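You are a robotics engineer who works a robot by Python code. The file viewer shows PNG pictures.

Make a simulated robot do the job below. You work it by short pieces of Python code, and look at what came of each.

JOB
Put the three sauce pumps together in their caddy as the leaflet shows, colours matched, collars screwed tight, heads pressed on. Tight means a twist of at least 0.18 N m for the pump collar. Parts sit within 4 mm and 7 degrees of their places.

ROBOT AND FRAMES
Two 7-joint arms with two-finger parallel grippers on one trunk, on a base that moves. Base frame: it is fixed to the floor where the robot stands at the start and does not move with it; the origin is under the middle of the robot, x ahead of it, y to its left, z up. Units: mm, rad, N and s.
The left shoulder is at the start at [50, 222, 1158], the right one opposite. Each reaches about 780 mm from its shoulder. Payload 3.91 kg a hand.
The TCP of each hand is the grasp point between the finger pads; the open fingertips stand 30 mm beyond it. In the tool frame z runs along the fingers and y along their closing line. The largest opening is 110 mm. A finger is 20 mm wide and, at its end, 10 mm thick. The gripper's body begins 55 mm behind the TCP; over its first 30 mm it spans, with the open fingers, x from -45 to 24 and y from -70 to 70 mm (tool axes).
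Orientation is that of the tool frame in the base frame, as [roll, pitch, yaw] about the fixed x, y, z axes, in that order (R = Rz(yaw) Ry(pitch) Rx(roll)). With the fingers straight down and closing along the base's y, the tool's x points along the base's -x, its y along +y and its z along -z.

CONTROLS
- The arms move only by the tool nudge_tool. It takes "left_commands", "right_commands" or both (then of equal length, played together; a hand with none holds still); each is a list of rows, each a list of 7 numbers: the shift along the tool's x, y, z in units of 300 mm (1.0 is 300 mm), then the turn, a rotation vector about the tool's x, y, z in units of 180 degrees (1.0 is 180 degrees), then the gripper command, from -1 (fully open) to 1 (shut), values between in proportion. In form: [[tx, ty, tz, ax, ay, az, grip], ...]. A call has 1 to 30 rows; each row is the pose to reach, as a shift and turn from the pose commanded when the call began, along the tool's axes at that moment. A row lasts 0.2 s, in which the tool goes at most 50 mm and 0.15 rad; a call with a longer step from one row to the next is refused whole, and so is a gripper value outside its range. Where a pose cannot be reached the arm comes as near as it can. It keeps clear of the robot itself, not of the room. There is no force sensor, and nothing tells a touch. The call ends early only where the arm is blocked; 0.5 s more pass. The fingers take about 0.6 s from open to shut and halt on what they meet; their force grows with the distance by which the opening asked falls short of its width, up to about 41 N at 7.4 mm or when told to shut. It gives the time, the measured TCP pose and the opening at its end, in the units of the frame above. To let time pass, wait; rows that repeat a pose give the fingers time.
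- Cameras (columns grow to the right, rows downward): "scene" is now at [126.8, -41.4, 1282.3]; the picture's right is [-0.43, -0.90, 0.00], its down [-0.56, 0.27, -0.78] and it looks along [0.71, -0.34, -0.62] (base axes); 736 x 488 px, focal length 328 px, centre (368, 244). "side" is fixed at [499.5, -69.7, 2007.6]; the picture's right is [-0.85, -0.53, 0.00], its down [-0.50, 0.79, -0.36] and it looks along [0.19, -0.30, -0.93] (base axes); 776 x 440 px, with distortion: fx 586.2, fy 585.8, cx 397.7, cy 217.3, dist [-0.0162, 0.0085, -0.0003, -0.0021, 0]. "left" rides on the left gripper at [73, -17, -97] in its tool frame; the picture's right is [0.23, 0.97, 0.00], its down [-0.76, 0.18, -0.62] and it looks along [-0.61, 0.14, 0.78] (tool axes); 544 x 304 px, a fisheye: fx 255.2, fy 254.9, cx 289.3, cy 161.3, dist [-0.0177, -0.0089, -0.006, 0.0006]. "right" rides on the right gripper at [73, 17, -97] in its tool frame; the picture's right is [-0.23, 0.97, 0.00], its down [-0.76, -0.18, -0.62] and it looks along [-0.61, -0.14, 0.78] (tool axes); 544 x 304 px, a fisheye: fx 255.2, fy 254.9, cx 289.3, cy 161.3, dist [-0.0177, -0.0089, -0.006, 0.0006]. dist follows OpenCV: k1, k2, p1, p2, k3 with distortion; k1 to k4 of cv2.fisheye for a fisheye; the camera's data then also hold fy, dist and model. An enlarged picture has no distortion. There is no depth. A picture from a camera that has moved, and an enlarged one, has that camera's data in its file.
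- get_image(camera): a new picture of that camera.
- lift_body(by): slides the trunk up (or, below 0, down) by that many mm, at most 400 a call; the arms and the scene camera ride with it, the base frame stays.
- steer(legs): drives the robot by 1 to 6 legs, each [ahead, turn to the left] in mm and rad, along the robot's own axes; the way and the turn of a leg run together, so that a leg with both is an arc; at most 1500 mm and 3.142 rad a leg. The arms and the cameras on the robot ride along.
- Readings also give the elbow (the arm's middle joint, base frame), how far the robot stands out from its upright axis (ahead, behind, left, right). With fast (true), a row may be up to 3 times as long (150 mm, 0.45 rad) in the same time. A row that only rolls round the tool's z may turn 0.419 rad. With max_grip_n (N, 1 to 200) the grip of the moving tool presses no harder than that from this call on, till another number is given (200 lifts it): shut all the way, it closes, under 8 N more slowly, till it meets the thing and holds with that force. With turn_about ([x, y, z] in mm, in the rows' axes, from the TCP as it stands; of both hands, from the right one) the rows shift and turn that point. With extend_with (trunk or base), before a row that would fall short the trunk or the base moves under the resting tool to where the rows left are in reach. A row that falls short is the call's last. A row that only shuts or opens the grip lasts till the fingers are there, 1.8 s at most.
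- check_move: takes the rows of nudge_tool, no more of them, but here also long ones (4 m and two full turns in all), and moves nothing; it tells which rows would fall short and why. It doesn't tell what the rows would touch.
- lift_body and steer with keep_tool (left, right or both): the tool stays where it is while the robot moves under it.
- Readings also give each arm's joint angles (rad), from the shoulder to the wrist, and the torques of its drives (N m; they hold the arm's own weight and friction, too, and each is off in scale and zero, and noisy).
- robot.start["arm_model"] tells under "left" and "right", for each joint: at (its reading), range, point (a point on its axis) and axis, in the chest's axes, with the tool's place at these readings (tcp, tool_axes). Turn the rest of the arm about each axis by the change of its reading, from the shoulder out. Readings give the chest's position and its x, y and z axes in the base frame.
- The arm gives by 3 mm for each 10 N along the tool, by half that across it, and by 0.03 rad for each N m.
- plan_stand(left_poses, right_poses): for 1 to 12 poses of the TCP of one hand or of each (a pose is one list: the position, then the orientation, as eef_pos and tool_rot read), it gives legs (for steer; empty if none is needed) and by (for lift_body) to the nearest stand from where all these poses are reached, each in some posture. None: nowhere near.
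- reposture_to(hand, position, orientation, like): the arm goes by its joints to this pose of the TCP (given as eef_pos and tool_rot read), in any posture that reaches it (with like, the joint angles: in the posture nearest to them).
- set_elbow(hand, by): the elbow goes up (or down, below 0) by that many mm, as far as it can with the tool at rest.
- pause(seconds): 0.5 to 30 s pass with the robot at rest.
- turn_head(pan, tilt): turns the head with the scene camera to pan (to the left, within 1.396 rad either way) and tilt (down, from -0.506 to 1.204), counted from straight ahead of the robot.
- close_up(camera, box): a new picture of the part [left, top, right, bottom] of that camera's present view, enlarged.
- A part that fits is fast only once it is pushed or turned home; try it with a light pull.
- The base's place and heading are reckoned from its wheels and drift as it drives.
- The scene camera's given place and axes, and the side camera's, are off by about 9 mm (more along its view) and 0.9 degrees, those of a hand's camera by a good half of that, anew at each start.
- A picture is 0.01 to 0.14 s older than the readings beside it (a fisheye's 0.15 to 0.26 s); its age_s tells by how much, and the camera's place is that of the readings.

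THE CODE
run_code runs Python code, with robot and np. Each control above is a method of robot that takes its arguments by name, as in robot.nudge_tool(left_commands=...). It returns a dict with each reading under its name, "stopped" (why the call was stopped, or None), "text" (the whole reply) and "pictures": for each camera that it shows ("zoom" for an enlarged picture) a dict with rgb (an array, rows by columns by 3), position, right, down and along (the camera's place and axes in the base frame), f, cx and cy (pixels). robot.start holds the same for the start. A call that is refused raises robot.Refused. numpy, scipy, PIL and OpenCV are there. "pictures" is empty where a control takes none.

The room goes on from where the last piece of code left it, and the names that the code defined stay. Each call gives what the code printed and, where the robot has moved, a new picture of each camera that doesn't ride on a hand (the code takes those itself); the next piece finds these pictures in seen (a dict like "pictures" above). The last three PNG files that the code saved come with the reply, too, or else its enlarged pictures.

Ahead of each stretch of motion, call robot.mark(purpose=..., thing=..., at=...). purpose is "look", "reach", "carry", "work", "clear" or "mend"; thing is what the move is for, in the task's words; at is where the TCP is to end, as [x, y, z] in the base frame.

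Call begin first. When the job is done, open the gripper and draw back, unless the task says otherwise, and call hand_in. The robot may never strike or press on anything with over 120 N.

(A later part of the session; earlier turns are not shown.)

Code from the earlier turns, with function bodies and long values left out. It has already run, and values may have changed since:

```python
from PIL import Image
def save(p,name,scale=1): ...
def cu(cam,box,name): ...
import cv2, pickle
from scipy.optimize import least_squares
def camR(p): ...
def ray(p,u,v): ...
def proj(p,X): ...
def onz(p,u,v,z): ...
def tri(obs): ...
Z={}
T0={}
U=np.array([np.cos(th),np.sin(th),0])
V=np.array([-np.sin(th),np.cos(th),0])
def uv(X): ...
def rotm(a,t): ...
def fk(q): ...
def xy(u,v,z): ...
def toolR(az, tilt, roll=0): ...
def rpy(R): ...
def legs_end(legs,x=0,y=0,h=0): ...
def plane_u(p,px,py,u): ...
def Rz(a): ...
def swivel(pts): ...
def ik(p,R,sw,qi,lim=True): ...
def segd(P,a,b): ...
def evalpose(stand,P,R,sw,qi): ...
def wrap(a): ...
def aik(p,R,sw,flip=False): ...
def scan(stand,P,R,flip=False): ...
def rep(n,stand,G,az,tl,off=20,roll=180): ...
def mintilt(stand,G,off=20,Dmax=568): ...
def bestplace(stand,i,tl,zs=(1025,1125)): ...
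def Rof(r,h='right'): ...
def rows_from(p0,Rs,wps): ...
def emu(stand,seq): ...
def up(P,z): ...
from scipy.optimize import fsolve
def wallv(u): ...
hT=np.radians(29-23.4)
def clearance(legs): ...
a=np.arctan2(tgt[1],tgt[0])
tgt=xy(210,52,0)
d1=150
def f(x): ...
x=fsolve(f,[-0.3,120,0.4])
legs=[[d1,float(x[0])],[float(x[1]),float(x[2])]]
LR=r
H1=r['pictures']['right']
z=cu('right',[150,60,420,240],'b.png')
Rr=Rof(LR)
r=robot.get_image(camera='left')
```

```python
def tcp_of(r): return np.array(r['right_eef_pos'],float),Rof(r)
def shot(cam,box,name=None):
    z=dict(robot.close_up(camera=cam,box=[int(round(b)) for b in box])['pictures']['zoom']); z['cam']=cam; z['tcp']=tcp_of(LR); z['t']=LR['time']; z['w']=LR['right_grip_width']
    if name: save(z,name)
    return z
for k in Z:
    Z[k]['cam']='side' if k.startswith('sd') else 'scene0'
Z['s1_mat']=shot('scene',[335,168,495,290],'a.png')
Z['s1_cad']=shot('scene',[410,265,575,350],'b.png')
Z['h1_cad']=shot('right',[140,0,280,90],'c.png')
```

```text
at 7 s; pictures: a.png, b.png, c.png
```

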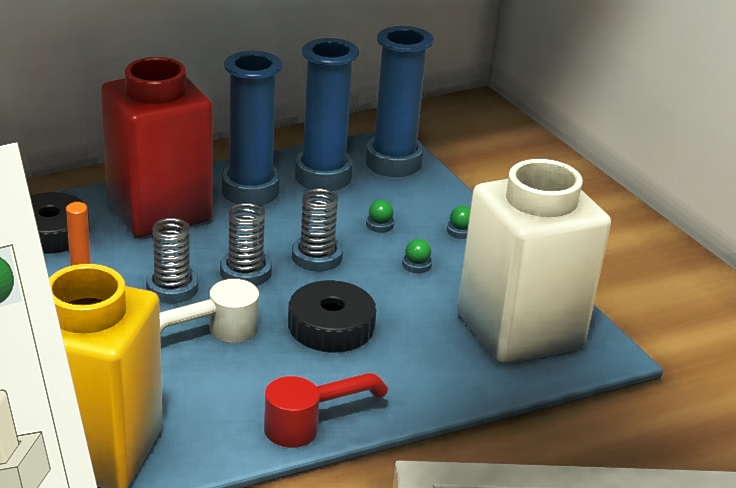

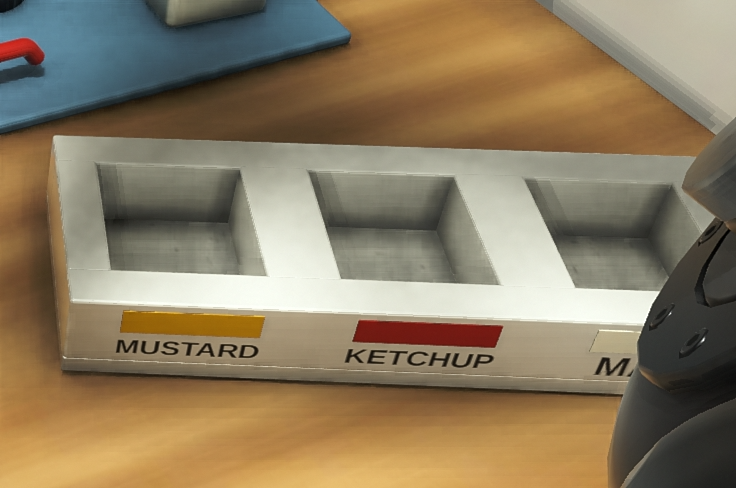

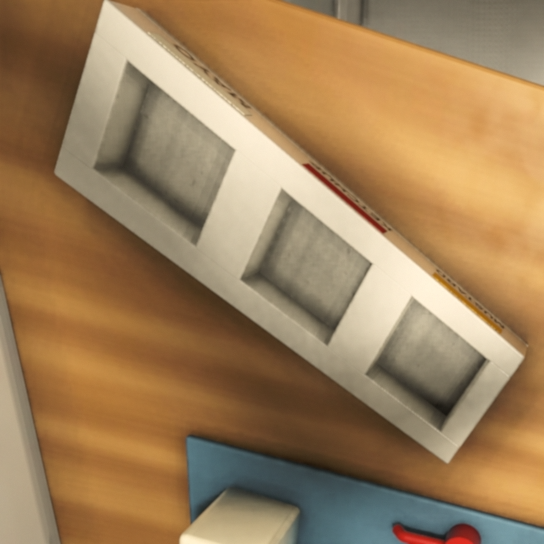

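```python
Z['h1_a']=shot('right',[155,75,265,175],'a.png')
Z['h1_b']=shot('right',[240,105,350,215],'b.png')
Z['h1_f']=shot('right',[370,90,440,160],'c.png')
for k in ['h1_cad','h1_a','h1_b','h1_f']: print({a:b for a,b in Z[k].items() if a not in('rgb','tcp')})
```

```text
{'position': array([ 426.6, -362.4, 1421.2]), 'right': array([ 0.13,  0.99, -0.  ]), 'down': array([ 0.78, -0.1 ,  0.62]), 'along': array([ 0.62, -0.08, -0.78]), 'f': 693.1, 'cx': 569.9, 'cy': 680.0, 'age_s': 0.196, 'cam': 'right', 't': 7.1, 'w': 110.3}
{'position': array([ 426.6, -362.4, 1421.2]), 'right': array([ 0.13,  0.99, -0.  ]), 'down': array([ 0.78, -0.1 ,  0.62]), 'along': array([ 0.62, -0.08, -0.78]), 'f': 1047.1, 'cx': 643.8, 'cy': 447.6, 'age_s': 0.196, 'cam': 'right', 't': 7.1, 'w': 110.3}
{'position': array([ 426.6, -362.4, 1421.2]), 'right': array([ 0.13,  0.99, -0.  ]), 'down': array([ 0.78, -0.1 ,  0.62]), 'along': array([ 0.62, -0.08, -0.78]), 'f': 1213.7, 'cx': 242.9, 'cy': 278.4, 'age_s': 0.196, 'cam': 'right', 't': 7.1, 'w': 110.3}
{'position': array([ 426.6, -362.4, 1421.2]), 'right': array([ 0.13,  0.99, -0.  ]), 'down': array([ 0.78, -0.1 ,  0.62]), 'along': array([ 0.62, -0.08, -0.78]), 'f': 1455.8, 'cx': -477.0, 'cy': 517.7, 'age_s': 0.196, 'cam': 'right', 't': 7.1, 'w': 110.3}
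at 7 s; pictures: a.png, b.png, c.png
```

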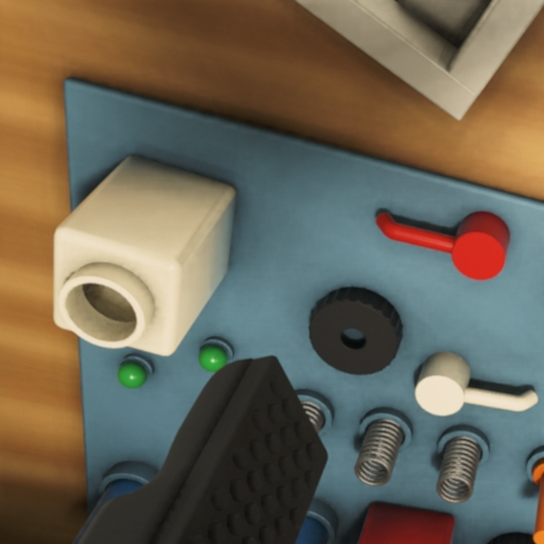

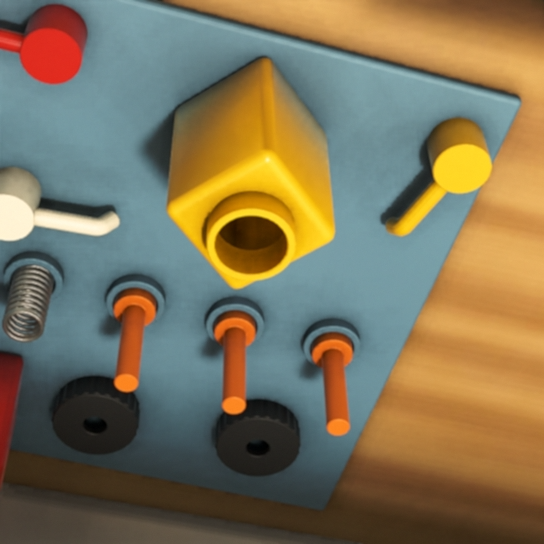

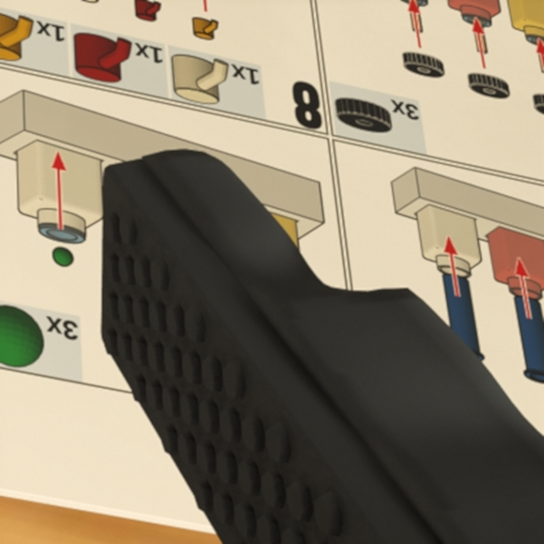

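```python
M0=np.array([[-0.2282,-0.7616,-0.6064],[0.9736,-0.1785,-0.1421],[0,-0.6229,0.7823]]); _u,_s,_v=np.linalg.svd(M0); M0=_u@_v
m0=np.array([74.6,17,-96.8])
CAL={'right':np.zeros(6),'scene':np.zeros(6),'side':np.zeros(6)}; DT={}
def expm(w):
    t=np.linalg.norm(w); return np.eye(3) if t<1e-12 else rotm(np.asarray(w)/t,t)
def tcpc(z,DT_=None):
    DT_=DT if DT_ is None else DT_
    p,R=z['tcp']; d=DT_.get(z['t'],np.zeros(6)); return p+d[:3],expm(d[3:]/1000)@R
def campose(z,CAL_=None,DT_=None):
    c=(CAL if CAL_ is None else CAL_)[z['cam']]
    if z['cam']=='right':
        p,R=tcpc(z,DT_); return p+R@(m0+c[:3]),R@M0@expm(c[3:]/1000)
    if '_R' not in z: z['_R']=camR(z)
    R=z['_R']; return np.array(z['position'])+R@c[:3],R@expm(c[3:]/1000)
def pj(z,X,pose=None):
    o,R=campose(z) if pose is None else pose; q=(np.atleast_2d(X)-o)@R
    return np.stack([z['cx']+z['f']*q[:,0]/q[:,2],z['cy']+z['f']*q[:,1]/q[:,2]],1)
def cal(z):
    o,R=campose(z); d={k:v for k,v in z.items()}; d.update(position=o,right=R[:,0],down=R[:,1],along=R[:,2]); return d
OBS={
's1_mat':dict(bar1=(253,63),bar2=(330,50),bar3=(405,37),redneck=(155,69),whneck=(545,176),yneck=(87,284),ballA=(381,211),ballC=(418,251),whead=(234,294),rhead=(292,391),collar=(332,303),matc=(662,372),sp1=(171,226),sp2=(246,211),sp3=(321,196),pl3=(77,207),col2=(49,212)),
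's1_cad':dict(cBL=(54,136),cFL=(70,299),p0BL=(96,162),p0BR=(240,168),p0FR=(267,276),p0FL=(110,270),p1BL=(308,170),p1BR=(455,176),p1FR=(500,285),p1FL=(340,279),p2BL=(525,178),p2BR=(673,184),p2FL=(574,289)),
'h1_cad':dict(cBR=(55,173),cBL=(448,463),cFL=(524,357),p2FR=(128,61),p2BR=(93,167),p2BL=(196,245),p2FL=(235,150),p1FR=(283,188),p1BR=(241,279),p1BL=(328,345),p1FL=(372,264),p0FR=(412,296),p0BR=(366,374),p0BL=(441,431),p0FL=(488,360),matc=(188,436)),
'h1_a':dict(whneck=(102,313),ballB=(132,374),ballC=(213,357),collar=(353,338),rhead=(478,256),whead=(440,395),sp2=(373,469),sp1=(454,486),matc=(66,79),cBL=(460,120)),
'h1_b':dict(yneck=(250,245),yhead=(463,168),rhead=(50,59),pl3=(126,383),pl2=(234,406),pl1=(338,427),col2=(95,425),col1=(257,447),sp1=(23,325)),
'sd_cad':dict(cBL=(63,170),cBR=(639,60),cFR=(705,251),cFL=(113,367),p0BL=(108,197),p0BR=(239,173),p0FR=(274,298),p0FL=(142,324),p1BL=(299,161),p1BR=(428,137),p1FR=(467,260),p1FL=(337,286),p2BL=(487,125),p2BR=(615,101),p2FR=(657,223),p2FL=(528,248)),
'sd_m1':dict(bar1=(98,202),bar2=(205,138),bar3=(310,76),ballA=(305,356),ballB=(423,345)),
'sd_m2':dict(whneck=(547,99),ballA=(343,28),ballB=(435,20),ballC=(397,94),whead=(226,233),rhead=(322,374),collar=(327,215),matc=(665,217),sp1=(139,166),sp2=(214,120),sp3=(288,74),yneck=(135,387),pl3=(49,200)),
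'sd_m3':dict(pl1=(279,293),pl2=(388,226),pl3=(494,161),col1=(240,189),col2=(404,71),yneck=(595,382),whead=(699,201)),
'sd_mat':dict(yhead=(301,395),redneck=(339,121)),
}
TOBS=[('h1_f',(10,1,30),(105,168)),('h1_f',(-10,1,30),(104,340)),('h1_a',(10,-1,30),(274,356)),('h1_a',(-10,-1,30),(327,456))]
LEVEL=[['cBL','cBR','cFL','cFR']+[f'p{i}{c}' for i in range(3) for c in('BL','BR','FL','FR')],['bar1','bar2','bar3'],['redneck','whneck','yneck'],['ballA','ballB','ballC'],['whead','rhead','yhead'],['collar','col1','col2'],['sp1','sp2','sp3'],['pl1','pl2','pl3']]
PTS={}
def BA(verbose=True,sig=1.2):
    names=sorted({n for o in OBS.values() for n in o})
    for n in names:
        if n not in PTS:
            ob=[(cal(Z[k]),*o[n]) for k,o in OBS.items() if n in o]
            PTS[n]=tri(ob)[0] if len({Z[k]['cam']+str(Z[k].get('t')) for k,o in OBS.items() if n in o})>1 else onz(*ob[0],950)
    ts=sorted({Z[k]['t'] for k in OBS if Z[k]['cam']=='right'}); cams=['right','scene','side']; idx={n:i for i,n in enumerate(names)}
    x0=np.r_[np.concatenate([CAL[c] for c in cams]),np.concatenate([DT.get(t,np.zeros(6)) for t in ts]),np.concatenate([PTS[n] for n in names]),10.,30.]
    pre=[(k,np.array([idx[n] for n in o]),np.array(list(o.values()),float)) for k,o in OBS.items() if o]
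    def un(x):
        return {c:x[6*i:6*i+6] for i,c in enumerate(cams)},{t:x[18+6*i:24+6*i] for i,t in enumerate(ts)},x[18+6*len(ts):-2].reshape(-1,3)
    def f(x,parts=False):
        C,D,X=un(x); res=[]
        for k,ii,uvs in pre: res.append(((pj(Z[k],X[ii],campose(Z[k],C,D))-uvs)/Z[k].get('sig',sig)).ravel())
        if parts: return res
        for k,(a,s,b),uvs in TOBS:
            z=Z[k]; p,R=tcpc(z,D); res.append((pj(z,p+R@np.array([np.sign(a)*x[-2],s*z['w']/2,x[-1]]),campose(z,C,D))[0]-uvs)/(z['f']*0.4/170))
        res.append([(x[-2]-10)/1.0,(x[-1]-30)/0.7])
        res+= [C['right']/[4,4,4,7,7,7],C['scene']/[6,6,8,10,10,10],C['side']/[9,9,10,14,14,14]]
        res+=[D[t]/[.35,.35,.35,1,1,1] for t in ts]
        for g in LEVEL:
            zz=np.array([X[idx[n],2] for n in g if n in idx]); res.append((zz-zz.mean())/0.15)
        return np.concatenate(res)
    s=least_squares(f,x0,loss='soft_l1',x_scale=1.0)
    C,D,X=un(s.x); CAL.update(C); DT.update(D); PTS.update({n:X[idx[n]] for n in names})
    cov=np.linalg.pinv(s.jac.T@s.jac); sd=np.sqrt(np.diag(cov))
    if verbose:
        for i,c in enumerate(cams): print(c,CAL[c],'+-',sd[6*i:6*i+6])
        print('finger',s.x[-2:],'cost',s.cost,'ptsd',np.median(sd[18+6*len(ts):-2].reshape(-1,3),0))
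        for t in ts: print('DT',t,DT[t])
        for (k,ii,_),r_ in zip(pre,f(s.x,True)):
            e=np.linalg.norm(r_.reshape(-1,2),axis=1)*Z[k].get('sig',sig); print(k,'rms %.2f'%np.sqrt((e**2).mean()),'max %.1f'%e.max(),names[ii[e.argmax()]],end=' | ')
        print()
BA()
for n in PTS: print(n,PTS[n],end='; ')
```

```text
right [ 3.08 -0.8  -0.02  9.03 -3.14 -5.63] +- [0.65 0.86 0.9  4.97 4.8  2.76]
scene [-4.42  3.06 -6.6   1.42 -4.78 10.02] +- [2.98 4.1  3.48 4.17 3.85 3.06]
side [-0.62 -3.58 10.66  2.08 -4.1   2.15] +- [ 5.7   4.9  12.    5.52  5.17  3.78]
finger [ 9.48 29.97] cost 21.921783012174064 ptsd [5.53 4.02 8.99]
DT 7.1 [-0.   -0.01  0.01 -0.08  0.1   0.04]
s1_mat rms 0.87 max 1.9 whead | s1_cad rms 0.81 max 1.8 p2FL | h1_cad rms 0.71 max 1.7 p0FL | h1_a rms 0.86 max 1.8 sp1 | h1_b rms 0.79 max 1.8 rhead | sd_cad rms 0.58 max 1.2 p2BL | sd_m1 rms 0.42 max 0.6 ballA | sd_m2 rms 0.82 max 1.9 yneck | sd_m3 rms 0.73 max 1.4 yneck | sd_mat rms 1.06 max 1.5 yhead | 
ballA [ 765.1  -670.46  917.79]; ballB [ 724.68 -702.15  917.79]; ballC [ 719.21 -651.03  917.79]; bar1 [ 853.34 -641.45 1000.93]; bar2 [ 832.45 -691.04 1000.93]; bar3 [ 811.34 -740.42 1000.94]; cBL [ 592.55 -473.08  940.66]; cBR [ 402.76 -653.87  940.66]; cFL [ 530.76 -407.71  940.67]; cFR [ 340.71 -588.02  940.66]; col1 [ 934.8  -420.65  923.85]; col2 [ 905.2  -511.26  923.85]; collar [ 713.07 -565.1   923.86]; matc [ 561.92 -670.36  903.01]; p0BL [ 570.01 -472.87  940.68]; p0BR [ 527.41 -512.79  940.67]; p0FL [ 529.58 -430.48  940.65]; p0FR [ 487.38 -470.62  940.66]; p1BL [ 507.73 -531.69  940.67]; p1BR [ 465.22 -571.66  940.67]; p1FL [ 467.6  -489.55  940.65]; p1FR [ 425.37 -529.56  940.66]; p2BL [ 445.42 -590.74  940.67]; p2BR [ 403.02 -630.76  940.66]; p2FL [ 405.67 -548.48  940.64]; p2FR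 [ 363.56 -588.68  940.66]; pl1 [ 870.32 -371.65  977.52]; pl2 [ 848.64 -422.81  977.53]; pl3 [ 826.34 -473.7   977.51]; redneck [ 876.94 -579.21 1009.29]; rhead [ 667.6  -482.46  932.76]; sp1 [ 804.64 -525.02  951.5 ]; sp2 [ 785.97 -568.58  951.51]; sp3 [ 767.32 -613.01  951.51]; whead [ 750.78 -523.64  932.74]; whneck [ 636.33 -639.78 1009.29]; yhead [ 749.06 -299.81  932.75]; yneck [ 726.35 -399.6  1009.3 ];
at 7 s; pictures: none, as the robot has not moved
```

```python
def sq(zk,pix,z):
    P=np.array([onz(cal(Z[zk]),*p,z) for p in pix]); d=np.roll(P,-1,0)-P
    return P.mean(0),np.degrees(np.arctan2(d[:,1],d[:,0]))%90,np.linalg.norm(d,axis=1)
print('y',sq('h1_b',[(268,152),(335,235),(236,289),(168,208)],994))
print('w',sq('h1_a',[(55,232),(178,263),(165,356),(54,325)],994))
print('r',sq('s1_mat',[(103,85),(131,111),(211,99)],994))
def chest(r=None):
    r=LR if r is None else r
    a=r['chest axes']; return np.array(r['chest position']),np.arctan2(a[0][1],a[0][0])
def bodypts(q,st):
    C,h=st; Rc=Rz(h); p,R,pts,_=fk(q); p=Rc@p+C; R=Rc@R; W=pts@Rc.T+C
    S=[(W[1]+(W[3]-W[1])*t,58) for t in (0.4,0.7)]+[(W[3],68)]+[(W[3]+(W[5]-W[3])*t,48) for t in (0.3,0.5,0.7,0.85)]+[(W[5],52)]
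    S+=[(p+R@np.array(a,float),r) for a,r in [((0,0,-140),45),((88,17,-118),30),((-10,40,-85),42),((-10,-40,-85),42)]]
    return S,p,R
LEAFG=np.array([T0['leafBR']+(T0['leafTR']-T0['leafBR'])*t+V*s+[8,-3,-4] for t in np.linspace(0,1,14) for s in range(0,400,20)])
def clear_q(q,st,ztop=1015):
    S,p,R=bodypts(q,st); P=np.array([s[0] for s in S]); r=np.array([s[1] for s in S])
    wall=(P@V-r-wallv(P@U)).min(); leaf=(np.linalg.norm(P[:,None]-LEAFG[None],axis=2).min(1)-r).min()
    shelf=(np.hypot(np.maximum(775-P@U,0),np.maximum(1465-P[:,2],0))-r).min()
    low=(P[:7,2]-r[:7]-ztop).min()
    return np.array([wall,leaf,shelf,low])
def ikw(P,R,sw):
    C,h=chest(); Rc=Rz(h); return aik(Rc.T@(P-C),Rc.T@R,sw)
Pt=np.r_[PTS['yneck'][:2]+[-15,15],1120]; Rt=toolR(-58,0,180)
qn=np.array(LR['right_joint angles'])
for sw in (-20,-10,-5,0,5,10):
    q,m,E,W=ikw(Pt,Rt,sw); cl=np.array([clear_q(qn+(q-qn)*t,chest()) for t in np.linspace(0,1,21)]); print(sw,q,round(m,2),cl.min(0))
q=ikw(Pt,Rt,-5)[0]
for t in np.linspace(0,1,6):
    S,p,R=bodypts(qn+(q-qn)*t,chest()); print(uv(p).round(),R[:,2],uv(S[2][0]).round())
```

```text
y (array([ 725.37, -398.58,  994.  ]), array([27.89, 27.82, 26.05, 26.51]), array([51.66, 52.68, 52.85, 51.  ]))
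w (array([ 635.99, -640.77,  994.  ]), array([66.07, 61.03, 62.94, 63.17]), array([53.24, 54.45, 51.14, 51.52]))
r (array([ 873.38, -569.73,  994.  ]), array([74.65, 64.21, 29.92]), array([40.34, 50.87, 70.42]))
-20 [ 1.36  1.09 -1.01  1.52  1.45 -1.94  1.49] 0.06 [ 63.63  65.07  35.92 121.15]
-10 [ 1.61  1.13 -1.36  1.52  1.57 -1.82  1.5 ] 0.19 [ 60.54  65.08  40.88 138.84]
-5 [ 1.75  1.14 -1.55  1.52  1.64 -1.76  1.5 ] 0.25 [ 58.98  65.05  44.32 143.99]
0 [ 1.89  1.14 -1.74  1.52  1.7  -1.7   1.49] 0.31 [ 57.6   64.23  46.69 147.08]
5 [ 2.02  1.12 -1.92  1.52  1.76 -1.64  1.48] 0.37 [ 56.55  63.11  49.61 148.85]
10 [ 2.14  1.1  -2.1   1.52  1.82 -1.58  1.47] 0.43 [ 55.91  60.73  51.2  149.34]
[ 608. -141. 1326.] [ 0. -0. -1.] [ 432. -344. 1410.]
[ 653. -196. 1282.] [ 0.07  0.18 -0.98] [ 442. -383. 1341.]
[ 696. -206. 1218.] [ 0.08  0.3  -0.95] [ 475. -390. 1278.]
[ 737. -173. 1159.] [ 0.03  0.33 -0.94] [ 523. -370. 1237.]
[ 772. -119. 1124.] [-0.02  0.23 -0.97] [ 574. -329. 1228.]
[ 806.  -71. 1120.] [ 0. -0. -1.] [ 613. -278. 1254.]
at 7 s; pictures: none, as the robot has not moved
```

```python
Pt=np.r_[PTS['yneck'][:2],1115]; Rt=toolR(-63,0,180)
q=ikw(Pt,Rt,-10)[0]; print(q,np.array([clear_q(qn+(q-qn)*t,chest()) for t in np.linspace(0,1,21)]).min(0))
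robot.mark(purpose='reach',thing='mustard bottle',at=[726,-400,995])
LR=robot.reposture_to(hand='right',position=list(Pt),orientation=rpy(Rt),like=list(q)); print(LR['text']); print(Pt,rpy(Rt))
CMD=[Pt.copy(),Rt.copy()]
H=robot.get_image(camera='right')['pictures']['right']; save(H,'a.png',2)
```

```text
[ 1.6   1.11 -1.36  1.42  1.55 -1.81  1.51] [ 60.85  75.67  36.54 137.12]
time: 10.3
left_eef_pos: [651.2, -17.8, 1223.7]
left_tool_rot: [3.141, 0.0, -3.038]
left_grip_width: 109.9
left_joint angles: [1.904, 0.086, -1.407, 1.264, -1.302, 1.847, -1.897]
left_joint torques: [12.7, 1.38, 6.17, -0.56, 0.0, 0.03, 0.07]
left_elbow: [520.4, 224.2, 1328.9]
right_eef_pos: [726.5, -399.6, 1115.4]
right_tool_rot: [3.14, 0.0, 2.044]
right_grip_width: 110.3
right_joint angles: [1.588, 1.107, -1.347, 1.417, 1.541, -1.806, 1.508]
right_joint torques: [14.34, 1.53, 7.59, 0.97, 0.12, 0.09, -0.03]
right_elbow: [459.1, -493.4, 1238.1]
trunk travel left (down, up): [-470.0, 13.0]
robot x, y, heading: [214.6, -36.0, 0.102]
stands out: [543.0, 293.0, 293.0, 541.0]
chest position: [213.0, -36.5, 1230.4]
chest axes: [[0.9947, 0.1029, 0.0001], [-0.1029, 0.9947, 0.0001], [-0.0001, -0.0001, 1.0]]
head pan, tilt: [-0.85, 0.621]
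[ 726.35 -399.6  1115.  ] [np.float64(-3.1415926535897927), np.float64(0.0), np.float64(2.042035224833366)]
at 10 s; pictures: scene, side, a.png
```

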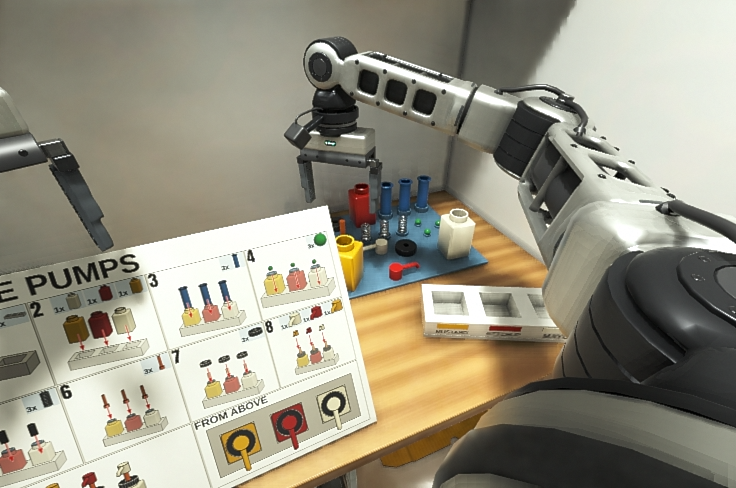

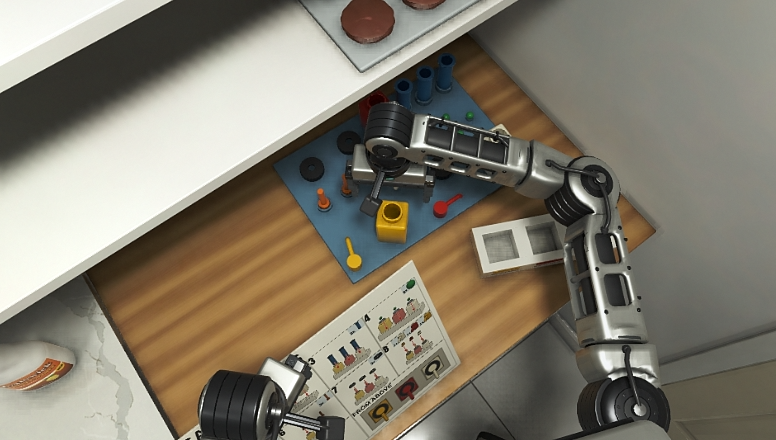

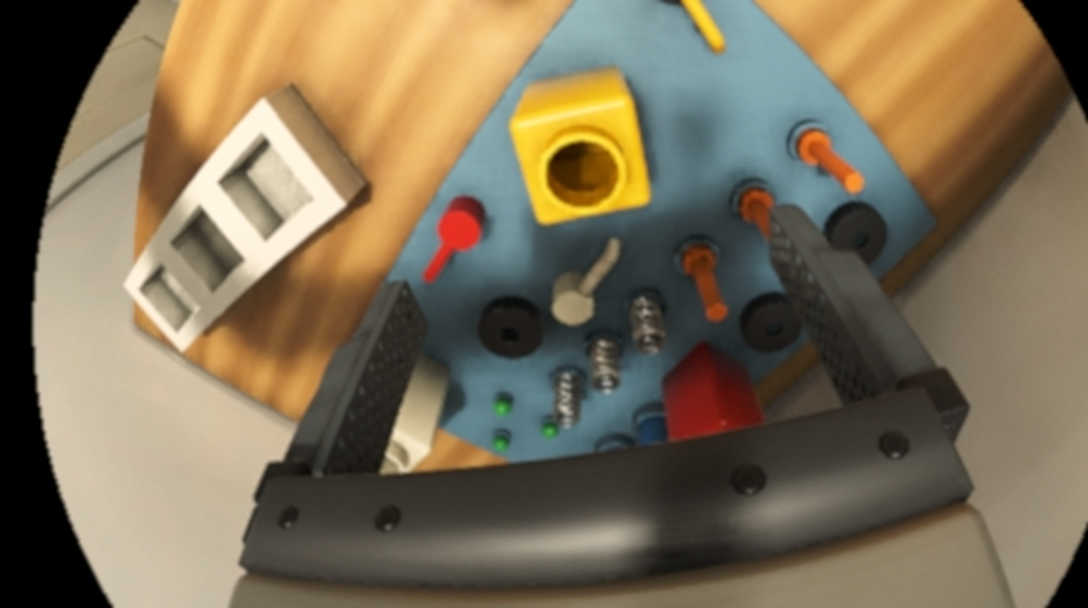

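```python
Z['h2_y']=shot('right',[205,20,335,150],'a.png')
Z['h2_m']=shot('right',[230,115,370,235],'b.png')
Z['h2_p']=shot('right',[335,50,455,185],'c.png')
```

```text
at 10 s; pictures: a.png, b.png, c.png
```

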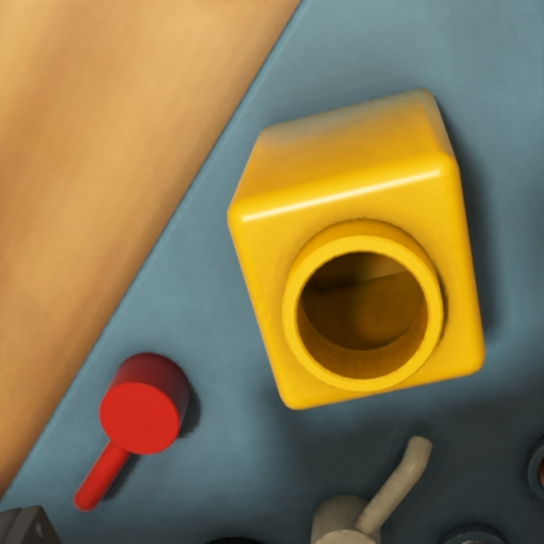

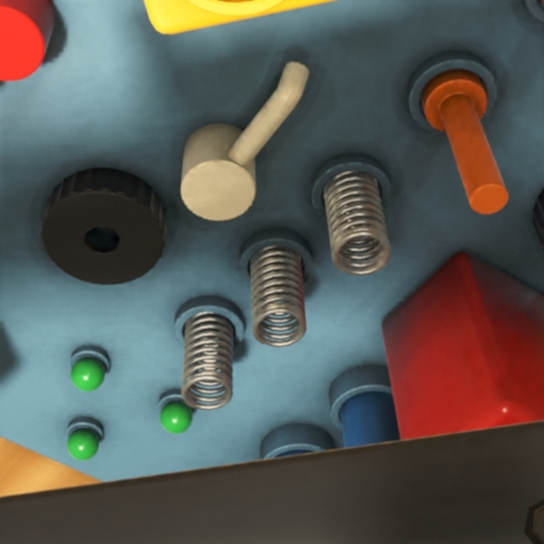

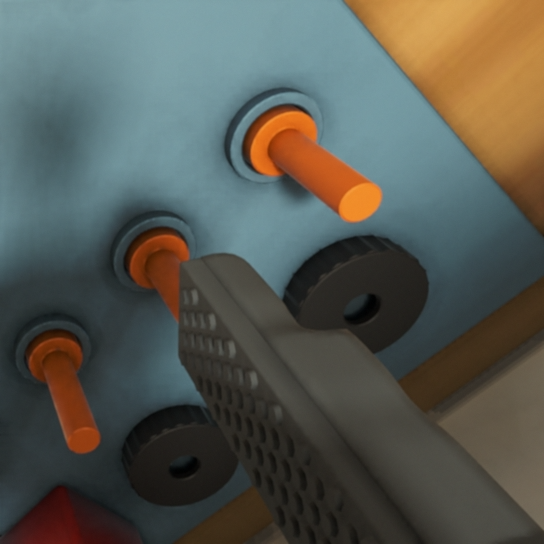

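```python
Z['h2_c']=shot('right',[80,35,190,150],'a.png')
Z['s2_f']=shot('scene',[290,150,420,237],'b.png')
Z['sd2_f']=shot('side',[335,150,465,224],'c.png')
print({a:b for a,b in Z['h2_c'].items() if a not in('rgb','tcp')})
```

```text
{'position': array([ 708.1, -328.2, 1210.6]), 'right': array([0.97, 0.24, 0.  ]), 'down': array([ 0.19, -0.76,  0.62]), 'along': array([ 0.15, -0.6 , -0.78]), 'f': 612.3, 'cx': 796.0, 'cy': 526.6, 'age_s': 0.21, 'cam': 'right', 't': 10.3, 'w': 110.3}
at 10 s; pictures: a.png, b.png, c.png
```

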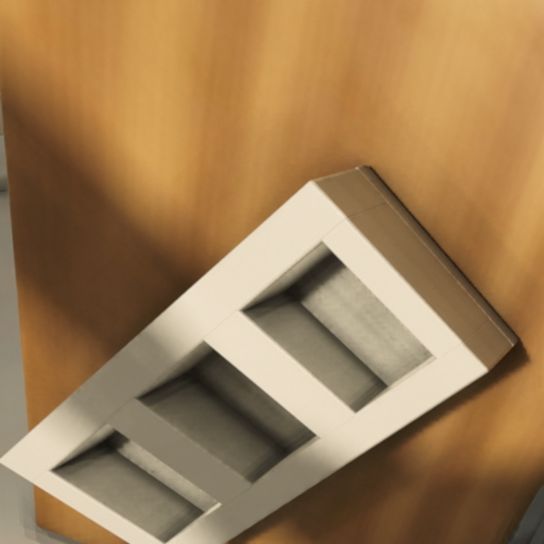

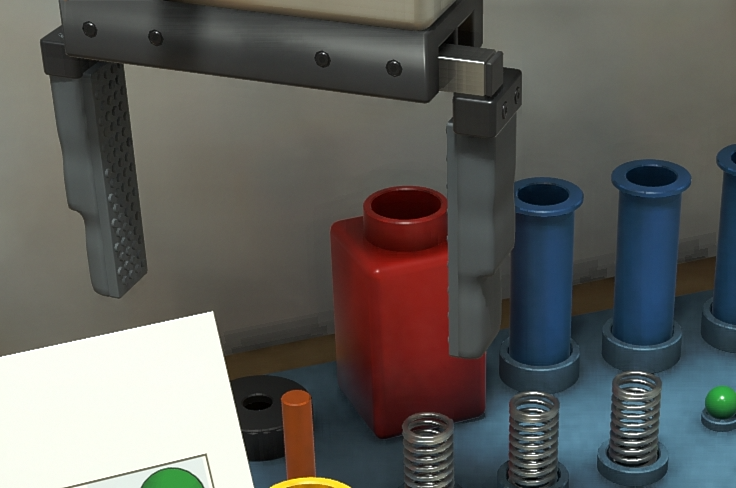

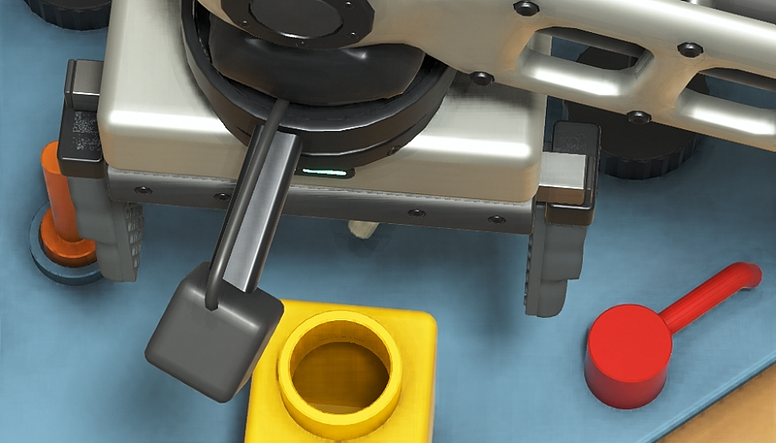

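```python
from scipy.ndimage import map_coordinates,gaussian_filter
SC_P=np.array(Z['s1_mat']['position'],float); SC_R=camR(Z['s1_mat'])
for k in ['s1_mat','s1_cad']: Z[k]['cz']=1228.7
Z['s2_f']['cz']=1230.4
def shot(cam,box,name=None):
    z=dict(robot.close_up(camera=cam,box=[int(round(b)) for b in box])['pictures']['zoom']); z['cam']=cam; z['tcp']=tcp_of(LR); z['t']=LR['time']; z['w']=LR['right_grip_width']; z['cz']=LR['chest position'][2]
    if name: save(z,name)
    return z
def campose(z,CAL_=None,DT_=None):
    c=(CAL if CAL_ is None else CAL_)[z['cam']]
    if z['cam']=='right':
        p,R=tcpc(z,DT_); return p+R@(m0+c[:3]),R@M0@expm(c[3:]/1000)
    if z['cam']=='scene':
        return SC_P+[0,0,z['cz']-1228.7]+SC_R@c[:3],SC_R@expm(c[3:]/1000)
    if '_R' not in z: z['_R']=camR(z)
    R=z['_R']; return np.array(z['position'])+R@c[:3],R@expm(c[3:]/1000)
def smooth(z):
    if '_s' not in z: z['_s']=np.stack([gaussian_filter(np.sqrt(z['rgb'][...,i]/255.)*255,1.0) for i in range(3)],-1)
    return z['_s']
def edges(z,P,N,w):
    im=smooth(z); s=np.arange(-w-1,w+1.01,0.5); Q=P[:,None]+N[:,None]*s[None,:,None]-0.5
    pr=np.stack([map_coordinates(im[...,i],[Q[...,1],Q[...,0]],order=1,mode='nearest') for i in range(3)],-1)
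    g=np.linalg.norm(pr[:,2:]-pr[:,:-2],axis=2); s=s[1:-1]; gw=g*np.exp(-0.5*(s/(w*1.2))**2)
    j=np.clip(gw.argmax(1),1,len(s)-2); i=np.arange(len(P)); a,b,c=g[i,j-1],g[i,j],g[i,j+1]
    ok=(b>=a)&(b>=c)&(P[:,0]>2)&(P[:,1]>2)&(P[:,0]<im.shape[1]-2)&(P[:,1]<im.shape[0]-2)
    d=s[j]+0.5*np.clip(0.5*(a-c)/np.minimum(a-2*b+c,-1e-6),-1,1)
    return d,np.where(ok,b,0)
def circ(c,r,n=72,a0=0,a1=360,ax=None):
    t=np.radians(np.linspace(a0,a1,n,endpoint=(a1-a0)<360))
    e1,e2=np.array([1,0,0.]),np.array([0,1,0.])
    if ax is not None:
        ax=ax/np.linalg.norm(ax); e1=np.cross([0,1,0.],ax); e1/=np.linalg.norm(e1); e2=np.cross(ax,e1)
    return np.array(c)+r*(np.outer(np.cos(t),e1)+np.outer(np.sin(t),e2))
def nrm(P):
    T=np.gradient(P,axis=0); T/=np.linalg.norm(T,axis=1)[:,None]+1e-9; return np.stack([T[:,1],-T[:,0]],1)
def fit2d(z,X,radii,start=None,sphere=False,ws=(5,3,2),gmin=2.5):
    # per-picture fit of concentric level circles (or a sphere): returns centre pixel, radii, rms, share
    pose=campose(z); c=pj(z,X,pose)[0]; ax=(X-pose[0]) if sphere else None
    Ps=[pj(z,circ(X,r,ax=ax),pose)-c for r in radii]; Ns=[nrm(P) for P in Ps]
    x=np.r_[c if start is None else start,np.ones(len(radii))]
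    for w in ws:
        A=[];b=[];W=[]
        for i,(P,N) in enumerate(zip(Ps,Ns)):
            d,g=edges(z,x[:2]+P*x[2+i],N,w); a=np.zeros((len(P),len(x))); a[:,:2]=N; a[:,2+i]=(P*N).sum(1); A.append(a); b.append(d); W.append(np.where(g>gmin,np.minimum(g/10,1),0))
        A=np.vstack(A); b=np.concatenate(b); W=np.concatenate(W); dx=np.zeros(len(x))
        for it in range(8):
            e=b-A@dx; ww=W/(1+(e/(2.0 if it<2 else 0.7))**2); dx=np.linalg.solve(A.T@(A*ww[:,None])+1e-3*np.eye(len(x)),A.T@(ww*b))
        x=x+dx
    e=b-A@dx; inl=(W>0)&(abs(e)<1)
    return x[:2],x[2:]*np.array(radii),inl.mean()
OBS.update({
'h2_y':dict(yneck=(362,313),rhead=(140,419)),
'h2_m':dict(whead=(218,190),collar=(101,239),sp1=(360,251),sp2=(279,326),sp3=(207,392),pl3=(488,199),ballC=(88,374),ballB=(83,444),ballA=(176,418)),
'h2_p':dict(pl1=(361,202),pl3=(84,440),col1=(362,308),col2=(183,466)),
'h2_c':dict(cFL=(313,181),cBL=(488,369),p0FL=(323,240),p0BL=(436,357),p0BR=(356,413),p0FR=(241,310),p1FL=(204,340),p1BL=(319,437),p1BR=(251,483),p1FR=(135,398),p2FR=(50,470),p2BL=(222,503)),
's2_f':dict(redneck=(406,205),bar1=(546,194),bar2=(651,176),col2=(257,401),pl3=(296,397),sp1=(428,423),sp2=(534,402),sp3=(636,381),ballA=(721,401)),
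'sd2_f':dict(yneck=(340,364),rhead=(629,341))})
Z['h2_c']['sig']=2.0
TOBS+=[('h2_p',(10,1,30),(180,262)),('h2_p',(-10,1,30),(178,355)),('s2_f',(10,1,30),(119,297)),('s2_f',(-10,1,30),(147,272)),('s2_f',(10,-1,30),(450,354)),('sd2_f',(10,1,30),(137,281)),('sd2_f',(10,-1,30),(525,315))]
BA()
RAD={'bar':[17.5,11],'neck':[18,14.5],'ball':[7.5],'head':[13],'col':[6],'pl':[5]}
def kind(n):
    for k in RAD:
        if k in n and not (k=='pl' and not n.startswith('pl')): return k
for k,o in OBS.items():
    for n in o:
        kd=kind(n)
        if kd:
            c,rr,inl=fit2d(Z[k],PTS[n],RAD[kd],start=np.array(o[n],float),sphere=kd=='ball'); print(k,n,(c-o[n]).round(1),rr,round(inl,2))
```

```text
right [ 3.   -0.53 -0.24  8.98 -4.71 -4.87] +- [0.38 0.34 0.79 1.84 1.79 2.35]
scene [-3.56  2.45 -6.65  1.83 -5.27 11.75] +- [1.69 1.84 1.14 2.67 2.61 2.32]
side [-0.68 -1.66 12.23  3.93 -3.47  1.84] +- [2.96 3.22 2.14 2.9  2.69 2.65]
finger [ 9.44 29.97] cost 40.56309915495988 ptsd [0.81 0.94 1.37]
DT 7.1 [ 0.01 -0.   -0.05 -0.08  0.23  1.26]
DT 10.3 [-0.01 -0.01  0.06 -0.15  0.02 -1.06]
s1_mat rms 1.11 max 2.6 yneck | s1_cad rms 0.93 max 1.9 p2FL | h1_cad rms 0.70 max 1.4 p0FL | h1_a rms 0.83 max 1.7 sp1 | h1_b rms 0.80 max 1.8 rhead | sd_cad rms 0.67 max 1.3 cFL | sd_m1 rms 0.50 max 0.7 ballA | sd_m2 rms 0.96 max 2.3 yneck | sd_m3 rms 0.61 max 1.1 yneck | sd_mat rms 1.21 max 1.5 yhead | h2_y rms 2.63 max 3.7 yneck | h2_m rms 0.80 max 1.4 ballA | h2_p rms 0.66 max 1.1 col2 | h2_c rms 0.96 max 1.5 p0FR | s2_f rms 1.38 max 2.4 pl3 | sd2_f rms 0.95 max 1.3 yneck | 
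s1_mat bar1 [0.2 0.1] [18.29 11.34] 0.72
s1_mat bar2 [0.7 0. ] [18.33 11.51] 0.76
s1_mat bar3 [0.4 0.3] [18.1  11.43] 0.72
s1_mat redneck [0.5 0.9] [15.19 15.18] 0.81
s1_mat whneck [ 1.8 -1.5] [17.09 17.05] 0.66
s1_mat yneck [0.7 0.6] [17.08 14.56] 0.33
s1_mat ballA [0.1 1.1] [7.74] 0.89
s1_mat ballC [0.1 0.8] [7.72] 0.83
s1_mat whead [ 0.5 -1. ] [14.] 0.9
s1_mat rhead [0.5 2.6] [13.83] 0.82
s1_mat collar [0.5 1.4] [6.52] 0.96
s1_mat pl3 [-0.5  0.9] [6.13] 0.93
s1_mat col2 [ 0.3 -0.2] [6.52] 0.89
h1_a whneck [-0.6 -0. ] [18.99 15.29] 0.74
h1_a ballB [ 1.  -0.1] [8.24] 0.72
h1_a ballC [-0.2 -0.1] [8.01] 0.57
h1_a collar [0.5 0.8] [6.71] 0.75
h1_a rhead [0.3 0.2] [13.78] 0.86
h1_a whead [-0.3  0.9] [14.03] 0.82
h1_b yneck [1.2 0.4] [18.85 15.24] 0.8
h1_b yhead [-0.8  1.2] [13.87] 0.79
h1_b rhead [ 0.7 -2.7] [13.8] 0.75
h1_b pl3 [0.2 0.2] [6.14] 0.79
h1_b pl2 [ 0.1 -0.3] [6.17] 0.96
h1_b pl1 [0.3 0.2] [5.99] 0.81
h1_b col2 [0.1 0.1] [6.44] 0.78
h1_b col1 [0.9 0.7] [6.39] 0.74
sd_m1 bar1 [-0.2  0.5] [18.43 11.78] 0.81
sd_m1 bar2 [-0.1  1. ] [18.43 11.74] 0.78
sd_m1 bar3 [0.1 0.7] [18.41 11.77] 0.8
sd_m1 ballA [0.5 0.2] [7.87] 0.75
sd_m1 ballB [0.1 0.9] [7.83] 0.74
sd_m2 whneck [1.8 0.6] [15.42 15.42] 0.9
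sd_m2 ballA [-0.1  0.8] [7.87] 0.82
sd_m2 ballB [-0.   0.7] [7.86] 0.78
sd_m2 ballC [0.2 0.2] [7.85] 0.81
sd_m2 whead [-0.1  0.9] [13.81] 0.94
sd_m2 rhead [0.7 1. ] [13.89] 0.82
sd_m2 collar [0.6 0.5] [6.8] 0.79
sd_m2 yneck [-0.7  0.9] [16.82 14.38] 0.48
sd_m2 pl3 [-1.1 -1.7] [5.92] 0.9
sd_m3 pl1 [-0.5  0.9] [5.94] 0.85
sd_m3 pl2 [-0.6  0.8] [5.94] 0.9
sd_m3 pl3 [0.3 0.1] [5.92] 0.88
sd_m3 col1 [0.3 1.5] [6.05] 0.82
sd_m3 col2 [-0.  -0.3] [6.7] 0.74
sd_m3 yneck [0.9 0.8] [18.56 15.44] 0.85
sd_m3 whead [0.2 1.2] [13.86] 0.9
sd_mat yhead [ 0.2 -1.5] [13.68] 0.96
sd_mat redneck [0.2 0.7] [15.38 15.38] 0.92
h2_y yneck [0.4 4.8] [18.7  15.32] 0.78
h2_y rhead [-0.2  0.2] [13.8] 0.76
h2_m whead [0.  1.2] [13.91] 0.75
h2_m collar [1.2 0.9] [6.69] 0.6
h2_m pl3 [1.  0.2] [6.] 0.82
h2_m ballC [ 0.6 -0.9] [7.92] 0.57
h2_m ballB [ 0.4 -0.5] [7.68] 0.68
h2_m ballA [ 0.4 -1.5] [7.68] 0.68
h2_p pl1 [-0.8  0.8] [5.93] 0.81
h2_p pl3 [-0.1  0.4] [6.03] 0.75
h2_p col1 [-0.1  1.2] [6.73] 0.79
h2_p col2 [1.3 0.9] [6.68] 0.74
s2_f redneck [-0.  -0.4] [18.77 15.17] 0.77
s2_f bar1 [-2.8  0.7] [18.49 11.45] 0.68
s2_f bar2 [0.3 0.4] [18.49 11.47] 0.83
s2_f col2 [0.6 1.8] [6.57] 0.92
s2_f pl3 [0.  1.2] [6.1] 0.85
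s2_f ballA [1.1 1.9] [7.71] 0.64
sd2_f yneck [0.2 3.7] [18.65 15.42] 0.85
sd2_f rhead [1.1 2.1] [13.9] 0.83
at 10 s; pictures: none, as the robot has not moved
```

```python
RAD={'bar':[18.4,11.65],'neck':[18.8,15.3],'ball':[7.9],'head':[13.9],'col':[6.7],'pl':[6.0]}
def refit(keys=None,show=False):
    for k,o in OBS.items():
        if keys and k not in keys: continue
        for n in list(o):
            kd=kind(n)
            if kd:
                c,rr,inl=fit2d(Z[k],PTS[n],RAD[kd],start=np.array(o[n],float),sphere=kd=='ball',ws=(3,2,2))
                good=inl>0.5 and np.abs(rr/RAD[kd]-1).max()<0.05
                if good: o[n]=tuple(c)
                if show or not good: print(k,n,rr,round(inl,2),good)
refit()
for k in ['h1_a','h1_b','h2_m','s1_mat','sd_m2','s2_f']:
    for n in ['sp1','sp2','sp3']: OBS[k].pop(n,None)
LEVEL=[g for g in LEVEL if 'sp1' not in g]
BA(sig=0.7)
for n in PTS: print(n,PTS[n],end='; ')
```

```text
sd_mat redneck [15.38 15.39] 0.94 False
right [ 2.98 -0.34 -0.3   9.48 -6.11 -3.83] +- [0.34 0.32 0.79 1.49 1.65 2.06]
scene [-3.43  2.44 -7.65  1.99 -4.82 13.29] +- [1.32 1.35 0.96 1.87 2.12 1.82]
side [-0.62 -5.17  9.18  1.25 -3.55  4.2 ] +- [2.1  2.14 1.76 2.   1.95 2.27]
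finger [ 9.44 29.99] cost 40.685217611773716 ptsd [0.69 0.8  1.12]
DT 7.1 [ 0.   -0.09 -0.11 -0.01  0.43  0.63]
DT 10.3 [-0.01  0.08  0.12 -0.28 -0.01 -0.79]
s1_mat rms 0.51 max 0.8 bar2 | s1_cad rms 0.93 max 2.1 p2FL | h1_cad rms 0.72 max 1.8 p0FL | h1_a rms 0.56 max 0.8 whneck | h1_b rms 0.20 max 0.3 pl3 | sd_cad rms 0.59 max 1.1 p2BL | sd_m1 rms 0.22 max 0.3 ballB | sd_m2 rms 0.33 max 0.7 matc | sd_m3 rms 0.29 max 0.5 col2 | sd_mat rms 0.65 max 0.7 redneck | h2_y rms 0.31 max 0.3 rhead | h2_m rms 0.22 max 0.3 ballB | h2_p rms 0.35 max 0.5 col1 | h2_c rms 1.02 max 1.5 p0BL | s2_f rms 0.97 max 1.3 redneck | sd2_f rms 0.27 max 0.3 rhead | 
ballA [ 764.38 -671.78  917.32]; ballB [ 723.8  -703.22  917.31]; ballC [ 718.57 -652.44  917.31]; bar1 [ 852.6  -642.48 1001.4 ]; bar2 [ 831.38 -691.93 1001.39]; bar3 [ 810.18 -741.45 1001.43]; cBL [ 591.98 -473.68  941.06]; cBR [ 401.65 -654.15  941.06]; cFL [ 530.32 -408.2   941.08]; cFR [ 339.69 -588.18  941.06]; col1 [ 934.84 -421.82  923.81]; col2 [ 905.   -512.66  923.81]; collar [ 712.24 -565.99  923.86]; matc [ 560.87 -671.02  903.29]; p0BL [ 569.38 -473.36  941.1 ]; p0BR [ 526.74 -513.28  941.09]; p0FL [ 529.11 -430.91  941.05]; p0FR [ 486.77 -471.02  941.04]; p1BL [ 506.93 -532.1   941.1 ]; p1BR [ 464.33 -571.98  941.07]; p1FL [ 466.89 -489.89  941.05]; p1FR [ 424.52 -529.8   941.06]; p2BL [ 444.48 -591.01  941.06]; p2BR [ 401.96 -630.94  941.04]; p2FL [ 404.8  -548.77  941.02]; p2FR [ 362.59 -588.82  941.05]; pl1 [ 870.76 -372.71  976.63]; pl2 [ 848.89 -424.    976.64]; pl3 [ 826.83 -475.29  976.63]; redneck [ 875.84 -580.14 1009.77]; rhead [ 666.45 -482.86  933.01]; sp1 [ 803.96 -524.98  952.3 ]; sp2 [ 785.44 -568.61  952.29]; sp3 [ 766.97 -612.7   952.29]; whead [ 750.11 -524.47  933.06]; whneck [ 634.79 -640.52 1009.81];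 yhead [ 749.26 -301.36  933.03]; yneck [ 725.52 -399.78 1009.82];
at 10 s; pictures: none, as the robot has not moved
```

```python
def rbox(c,yaw,s,z0,z1,rr=3.5):
    # points of a box with rounded edges, for silhouettes
    d=np.array([[np.cos(a)*np.cos(b),np.sin(a)*np.cos(b),np.sin(b)] for a in np.linspace(0,2*np.pi,24,endpoint=False) for b in np.linspace(-np.pi/2,np.pi/2,9)])*rr
    C=np.array([[i*(s/2-rr),j*(s/2-rr),zz] for i in(-1,1) for j in(-1,1) for zz in(z0+rr,z1-rr)])
    return (C[:,None]+d[None]).reshape(-1,3)@Rz(yaw).T+[c[0],c[1],0]
def hull_samples(P,step=4):
    h=cv2.convexHull(P.astype(np.float32),returnPoints=False).ravel(); out=[]
    for a,b in zip(h,np.roll(h,-1)):
        L=np.linalg.norm(P[b]-P[a])
        if L<12: continue
        for t in np.arange(3,L-3,step)/L: out.append((a,b,t))
    return np.array(out)
def fit_model(shots,model,x0,sig0,ws=(8,5,3,2),gmin=2.5,verbose=True):
    # model(x) -> list of ('hull',pts) or ('curve',pts)
    x=np.array(x0,float); x0=x.copy(); sig0=np.array(sig0,float)
    poses=[campose(z) for z in shots]
    def samp(x,S=None):
        M=model(x); out=[]; Sn=[]; k=0
        for z,po in zip(shots,poses):
            for ty,X in M:
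                P=pj(z,X,po)
                if ty=='hull':
                    h=hull_samples(P) if S is None else S[k]; a=h[:,0].astype(int); b=h[:,1].astype(int); Q=P[a]+(P[b]-P[a])*h[:,2:]; T=P[b]-P[a]; T/=np.linalg.norm(T,axis=1)[:,None]; N=np.stack([T[:,1],-T[:,0]],1); Sn.append(h)
                else: Q=P; N=nrm(P); Sn.append(None)
                out.append((z,Q,N)); k+=1
        return out,Sn
    for w in ws:
        o,S=samp(x); Q0=np.vstack([q for _,q,_ in o]); N0=np.vstack([n for _,_,n in o])
        dg=[edges(z,q,n,w) for z,q,n in o]; b=np.concatenate([d for d,g in dg]); g=np.concatenate([g for d,g in dg]); W=np.where(g>gmin,np.minimum(g/10,1),0)
        A=np.zeros((len(b),len(x)))
        for i in range(len(x)):
            xx=x.copy(); xx[i]+=0.01; A[:,i]=((np.vstack([q for _,q,_ in samp(xx,S)[0]])-Q0)*N0).sum(1)/0.01
        dx=np.zeros(len(x))
        for it in range(10):
            e=b-A@dx; ww=0.2*W/(1+(e/(max(w/2,1) if it<3 else 0.8))**2); Hs=A.T@(A*ww[:,None])+np.diag(1/sig0**2); dx=np.linalg.solve(Hs,A.T@(ww*b)+(x0-x)/sig0**2)
        x=x+dx
    e=b-A@dx; inl=((W>0)&(abs(e)<1)).mean(); sd=np.sqrt(np.diag(np.linalg.inv(Hs)))
    if verbose: print('fit',x,'+-',sd,'inl %.2f'%inl)
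    return x
def draw(z,M,name=None,col=(255,0,255),im=None):
    im=np.ascontiguousarray(z['rgb']).copy() if im is None else im
    for ty,X in M:
        P=pj(z,X)-0.5
        if ty=='hull': P=cv2.convexHull(P.astype(np.float32))[:,0]; P=np.vstack([P,P[:1]])
        Q=np.vstack([np.linspace(a,b,max(int(np.linalg.norm(b-a)),1),endpoint=False) for a,b in zip(P[:-1],P[1:]) if np.abs(a).max()<5000 and np.abs(b).max()<5000] or [P])
        L=np.r_[0,np.cumsum(np.linalg.norm(np.diff(Q,axis=0),axis=1))]; keep=np.r_[True,np.diff((L/5).astype(int))>0]
        for q in Q[keep]: cv2.circle(im,(int(q[0]*16),int(q[1]*16)),10,col,-1,cv2.LINE_AA,4)
    if name: Image.fromarray(im).save(name)
    return im
def sheet(ims,name,h=None):
    h=h or max(i.shape[0] for i in ims)
    Image.fromarray(np.hstack([cv2.resize(i,(int(i.shape[1]*h/i.shape[0]),h),interpolation=cv2.INTER_AREA) for i in ims])).save(name)
BOT={}
for n,ks,y0 in [('yneck',['h2_y','h1_b','sd_m3','sd2_f'],27),('whneck',['h1_a','sd_m2','s1_mat'],63),('redneck',['s1_mat','s2_f','sd_mat','h2_m'],68)]:
    c=PTS[n]; mod=lambda x:[('hull',rbox(c[:2]+x[:2],np.radians(x[2]),x[3],903.3,x[4]))]
    x=fit_model([Z[k] for k in ks],mod,[0,0,y0,55,996],[.5,.5,10,3,3],ws=(12,8,5,3,2)); BOT[n]=x
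    sheet([draw(Z[k],mod(x)) for k in ks[:2]],n+'.png',488)
o,d=ray(cal(Z['sd_cad']),228,197); t=((PTS['p0BR']-o)[:2]@d[:2])/(d[:2]@d[:2]); print('floor',o+d*t)
o,d=ray(cal(Z['s1_cad']),229,222); t=((PTS['p0BR']-o)[:2]@d[:2])/(d[:2]@d[:2]); print('floor',o+d*t)
```

```text
fit [  0.26  -0.04  26.56  55.24 995.44] +- [0.09 0.13 0.21 0.12 0.42] inl 0.38
fit [ -0.15   0.07  63.42  54.85 996.22] +- [0.16 0.26 0.53 0.16 0.43] inl 0.56
fit [  0.01  -0.09  71.26  54.52 995.47] +- [0.3  0.27 0.87 0.29 0.44] inl 0.39
floor [ 525.87 -513.32  910.23]
floor [ 526.56 -513.36  910.37]
at 10 s; pictures: yneck.png, whneck.png, redneck.png
```

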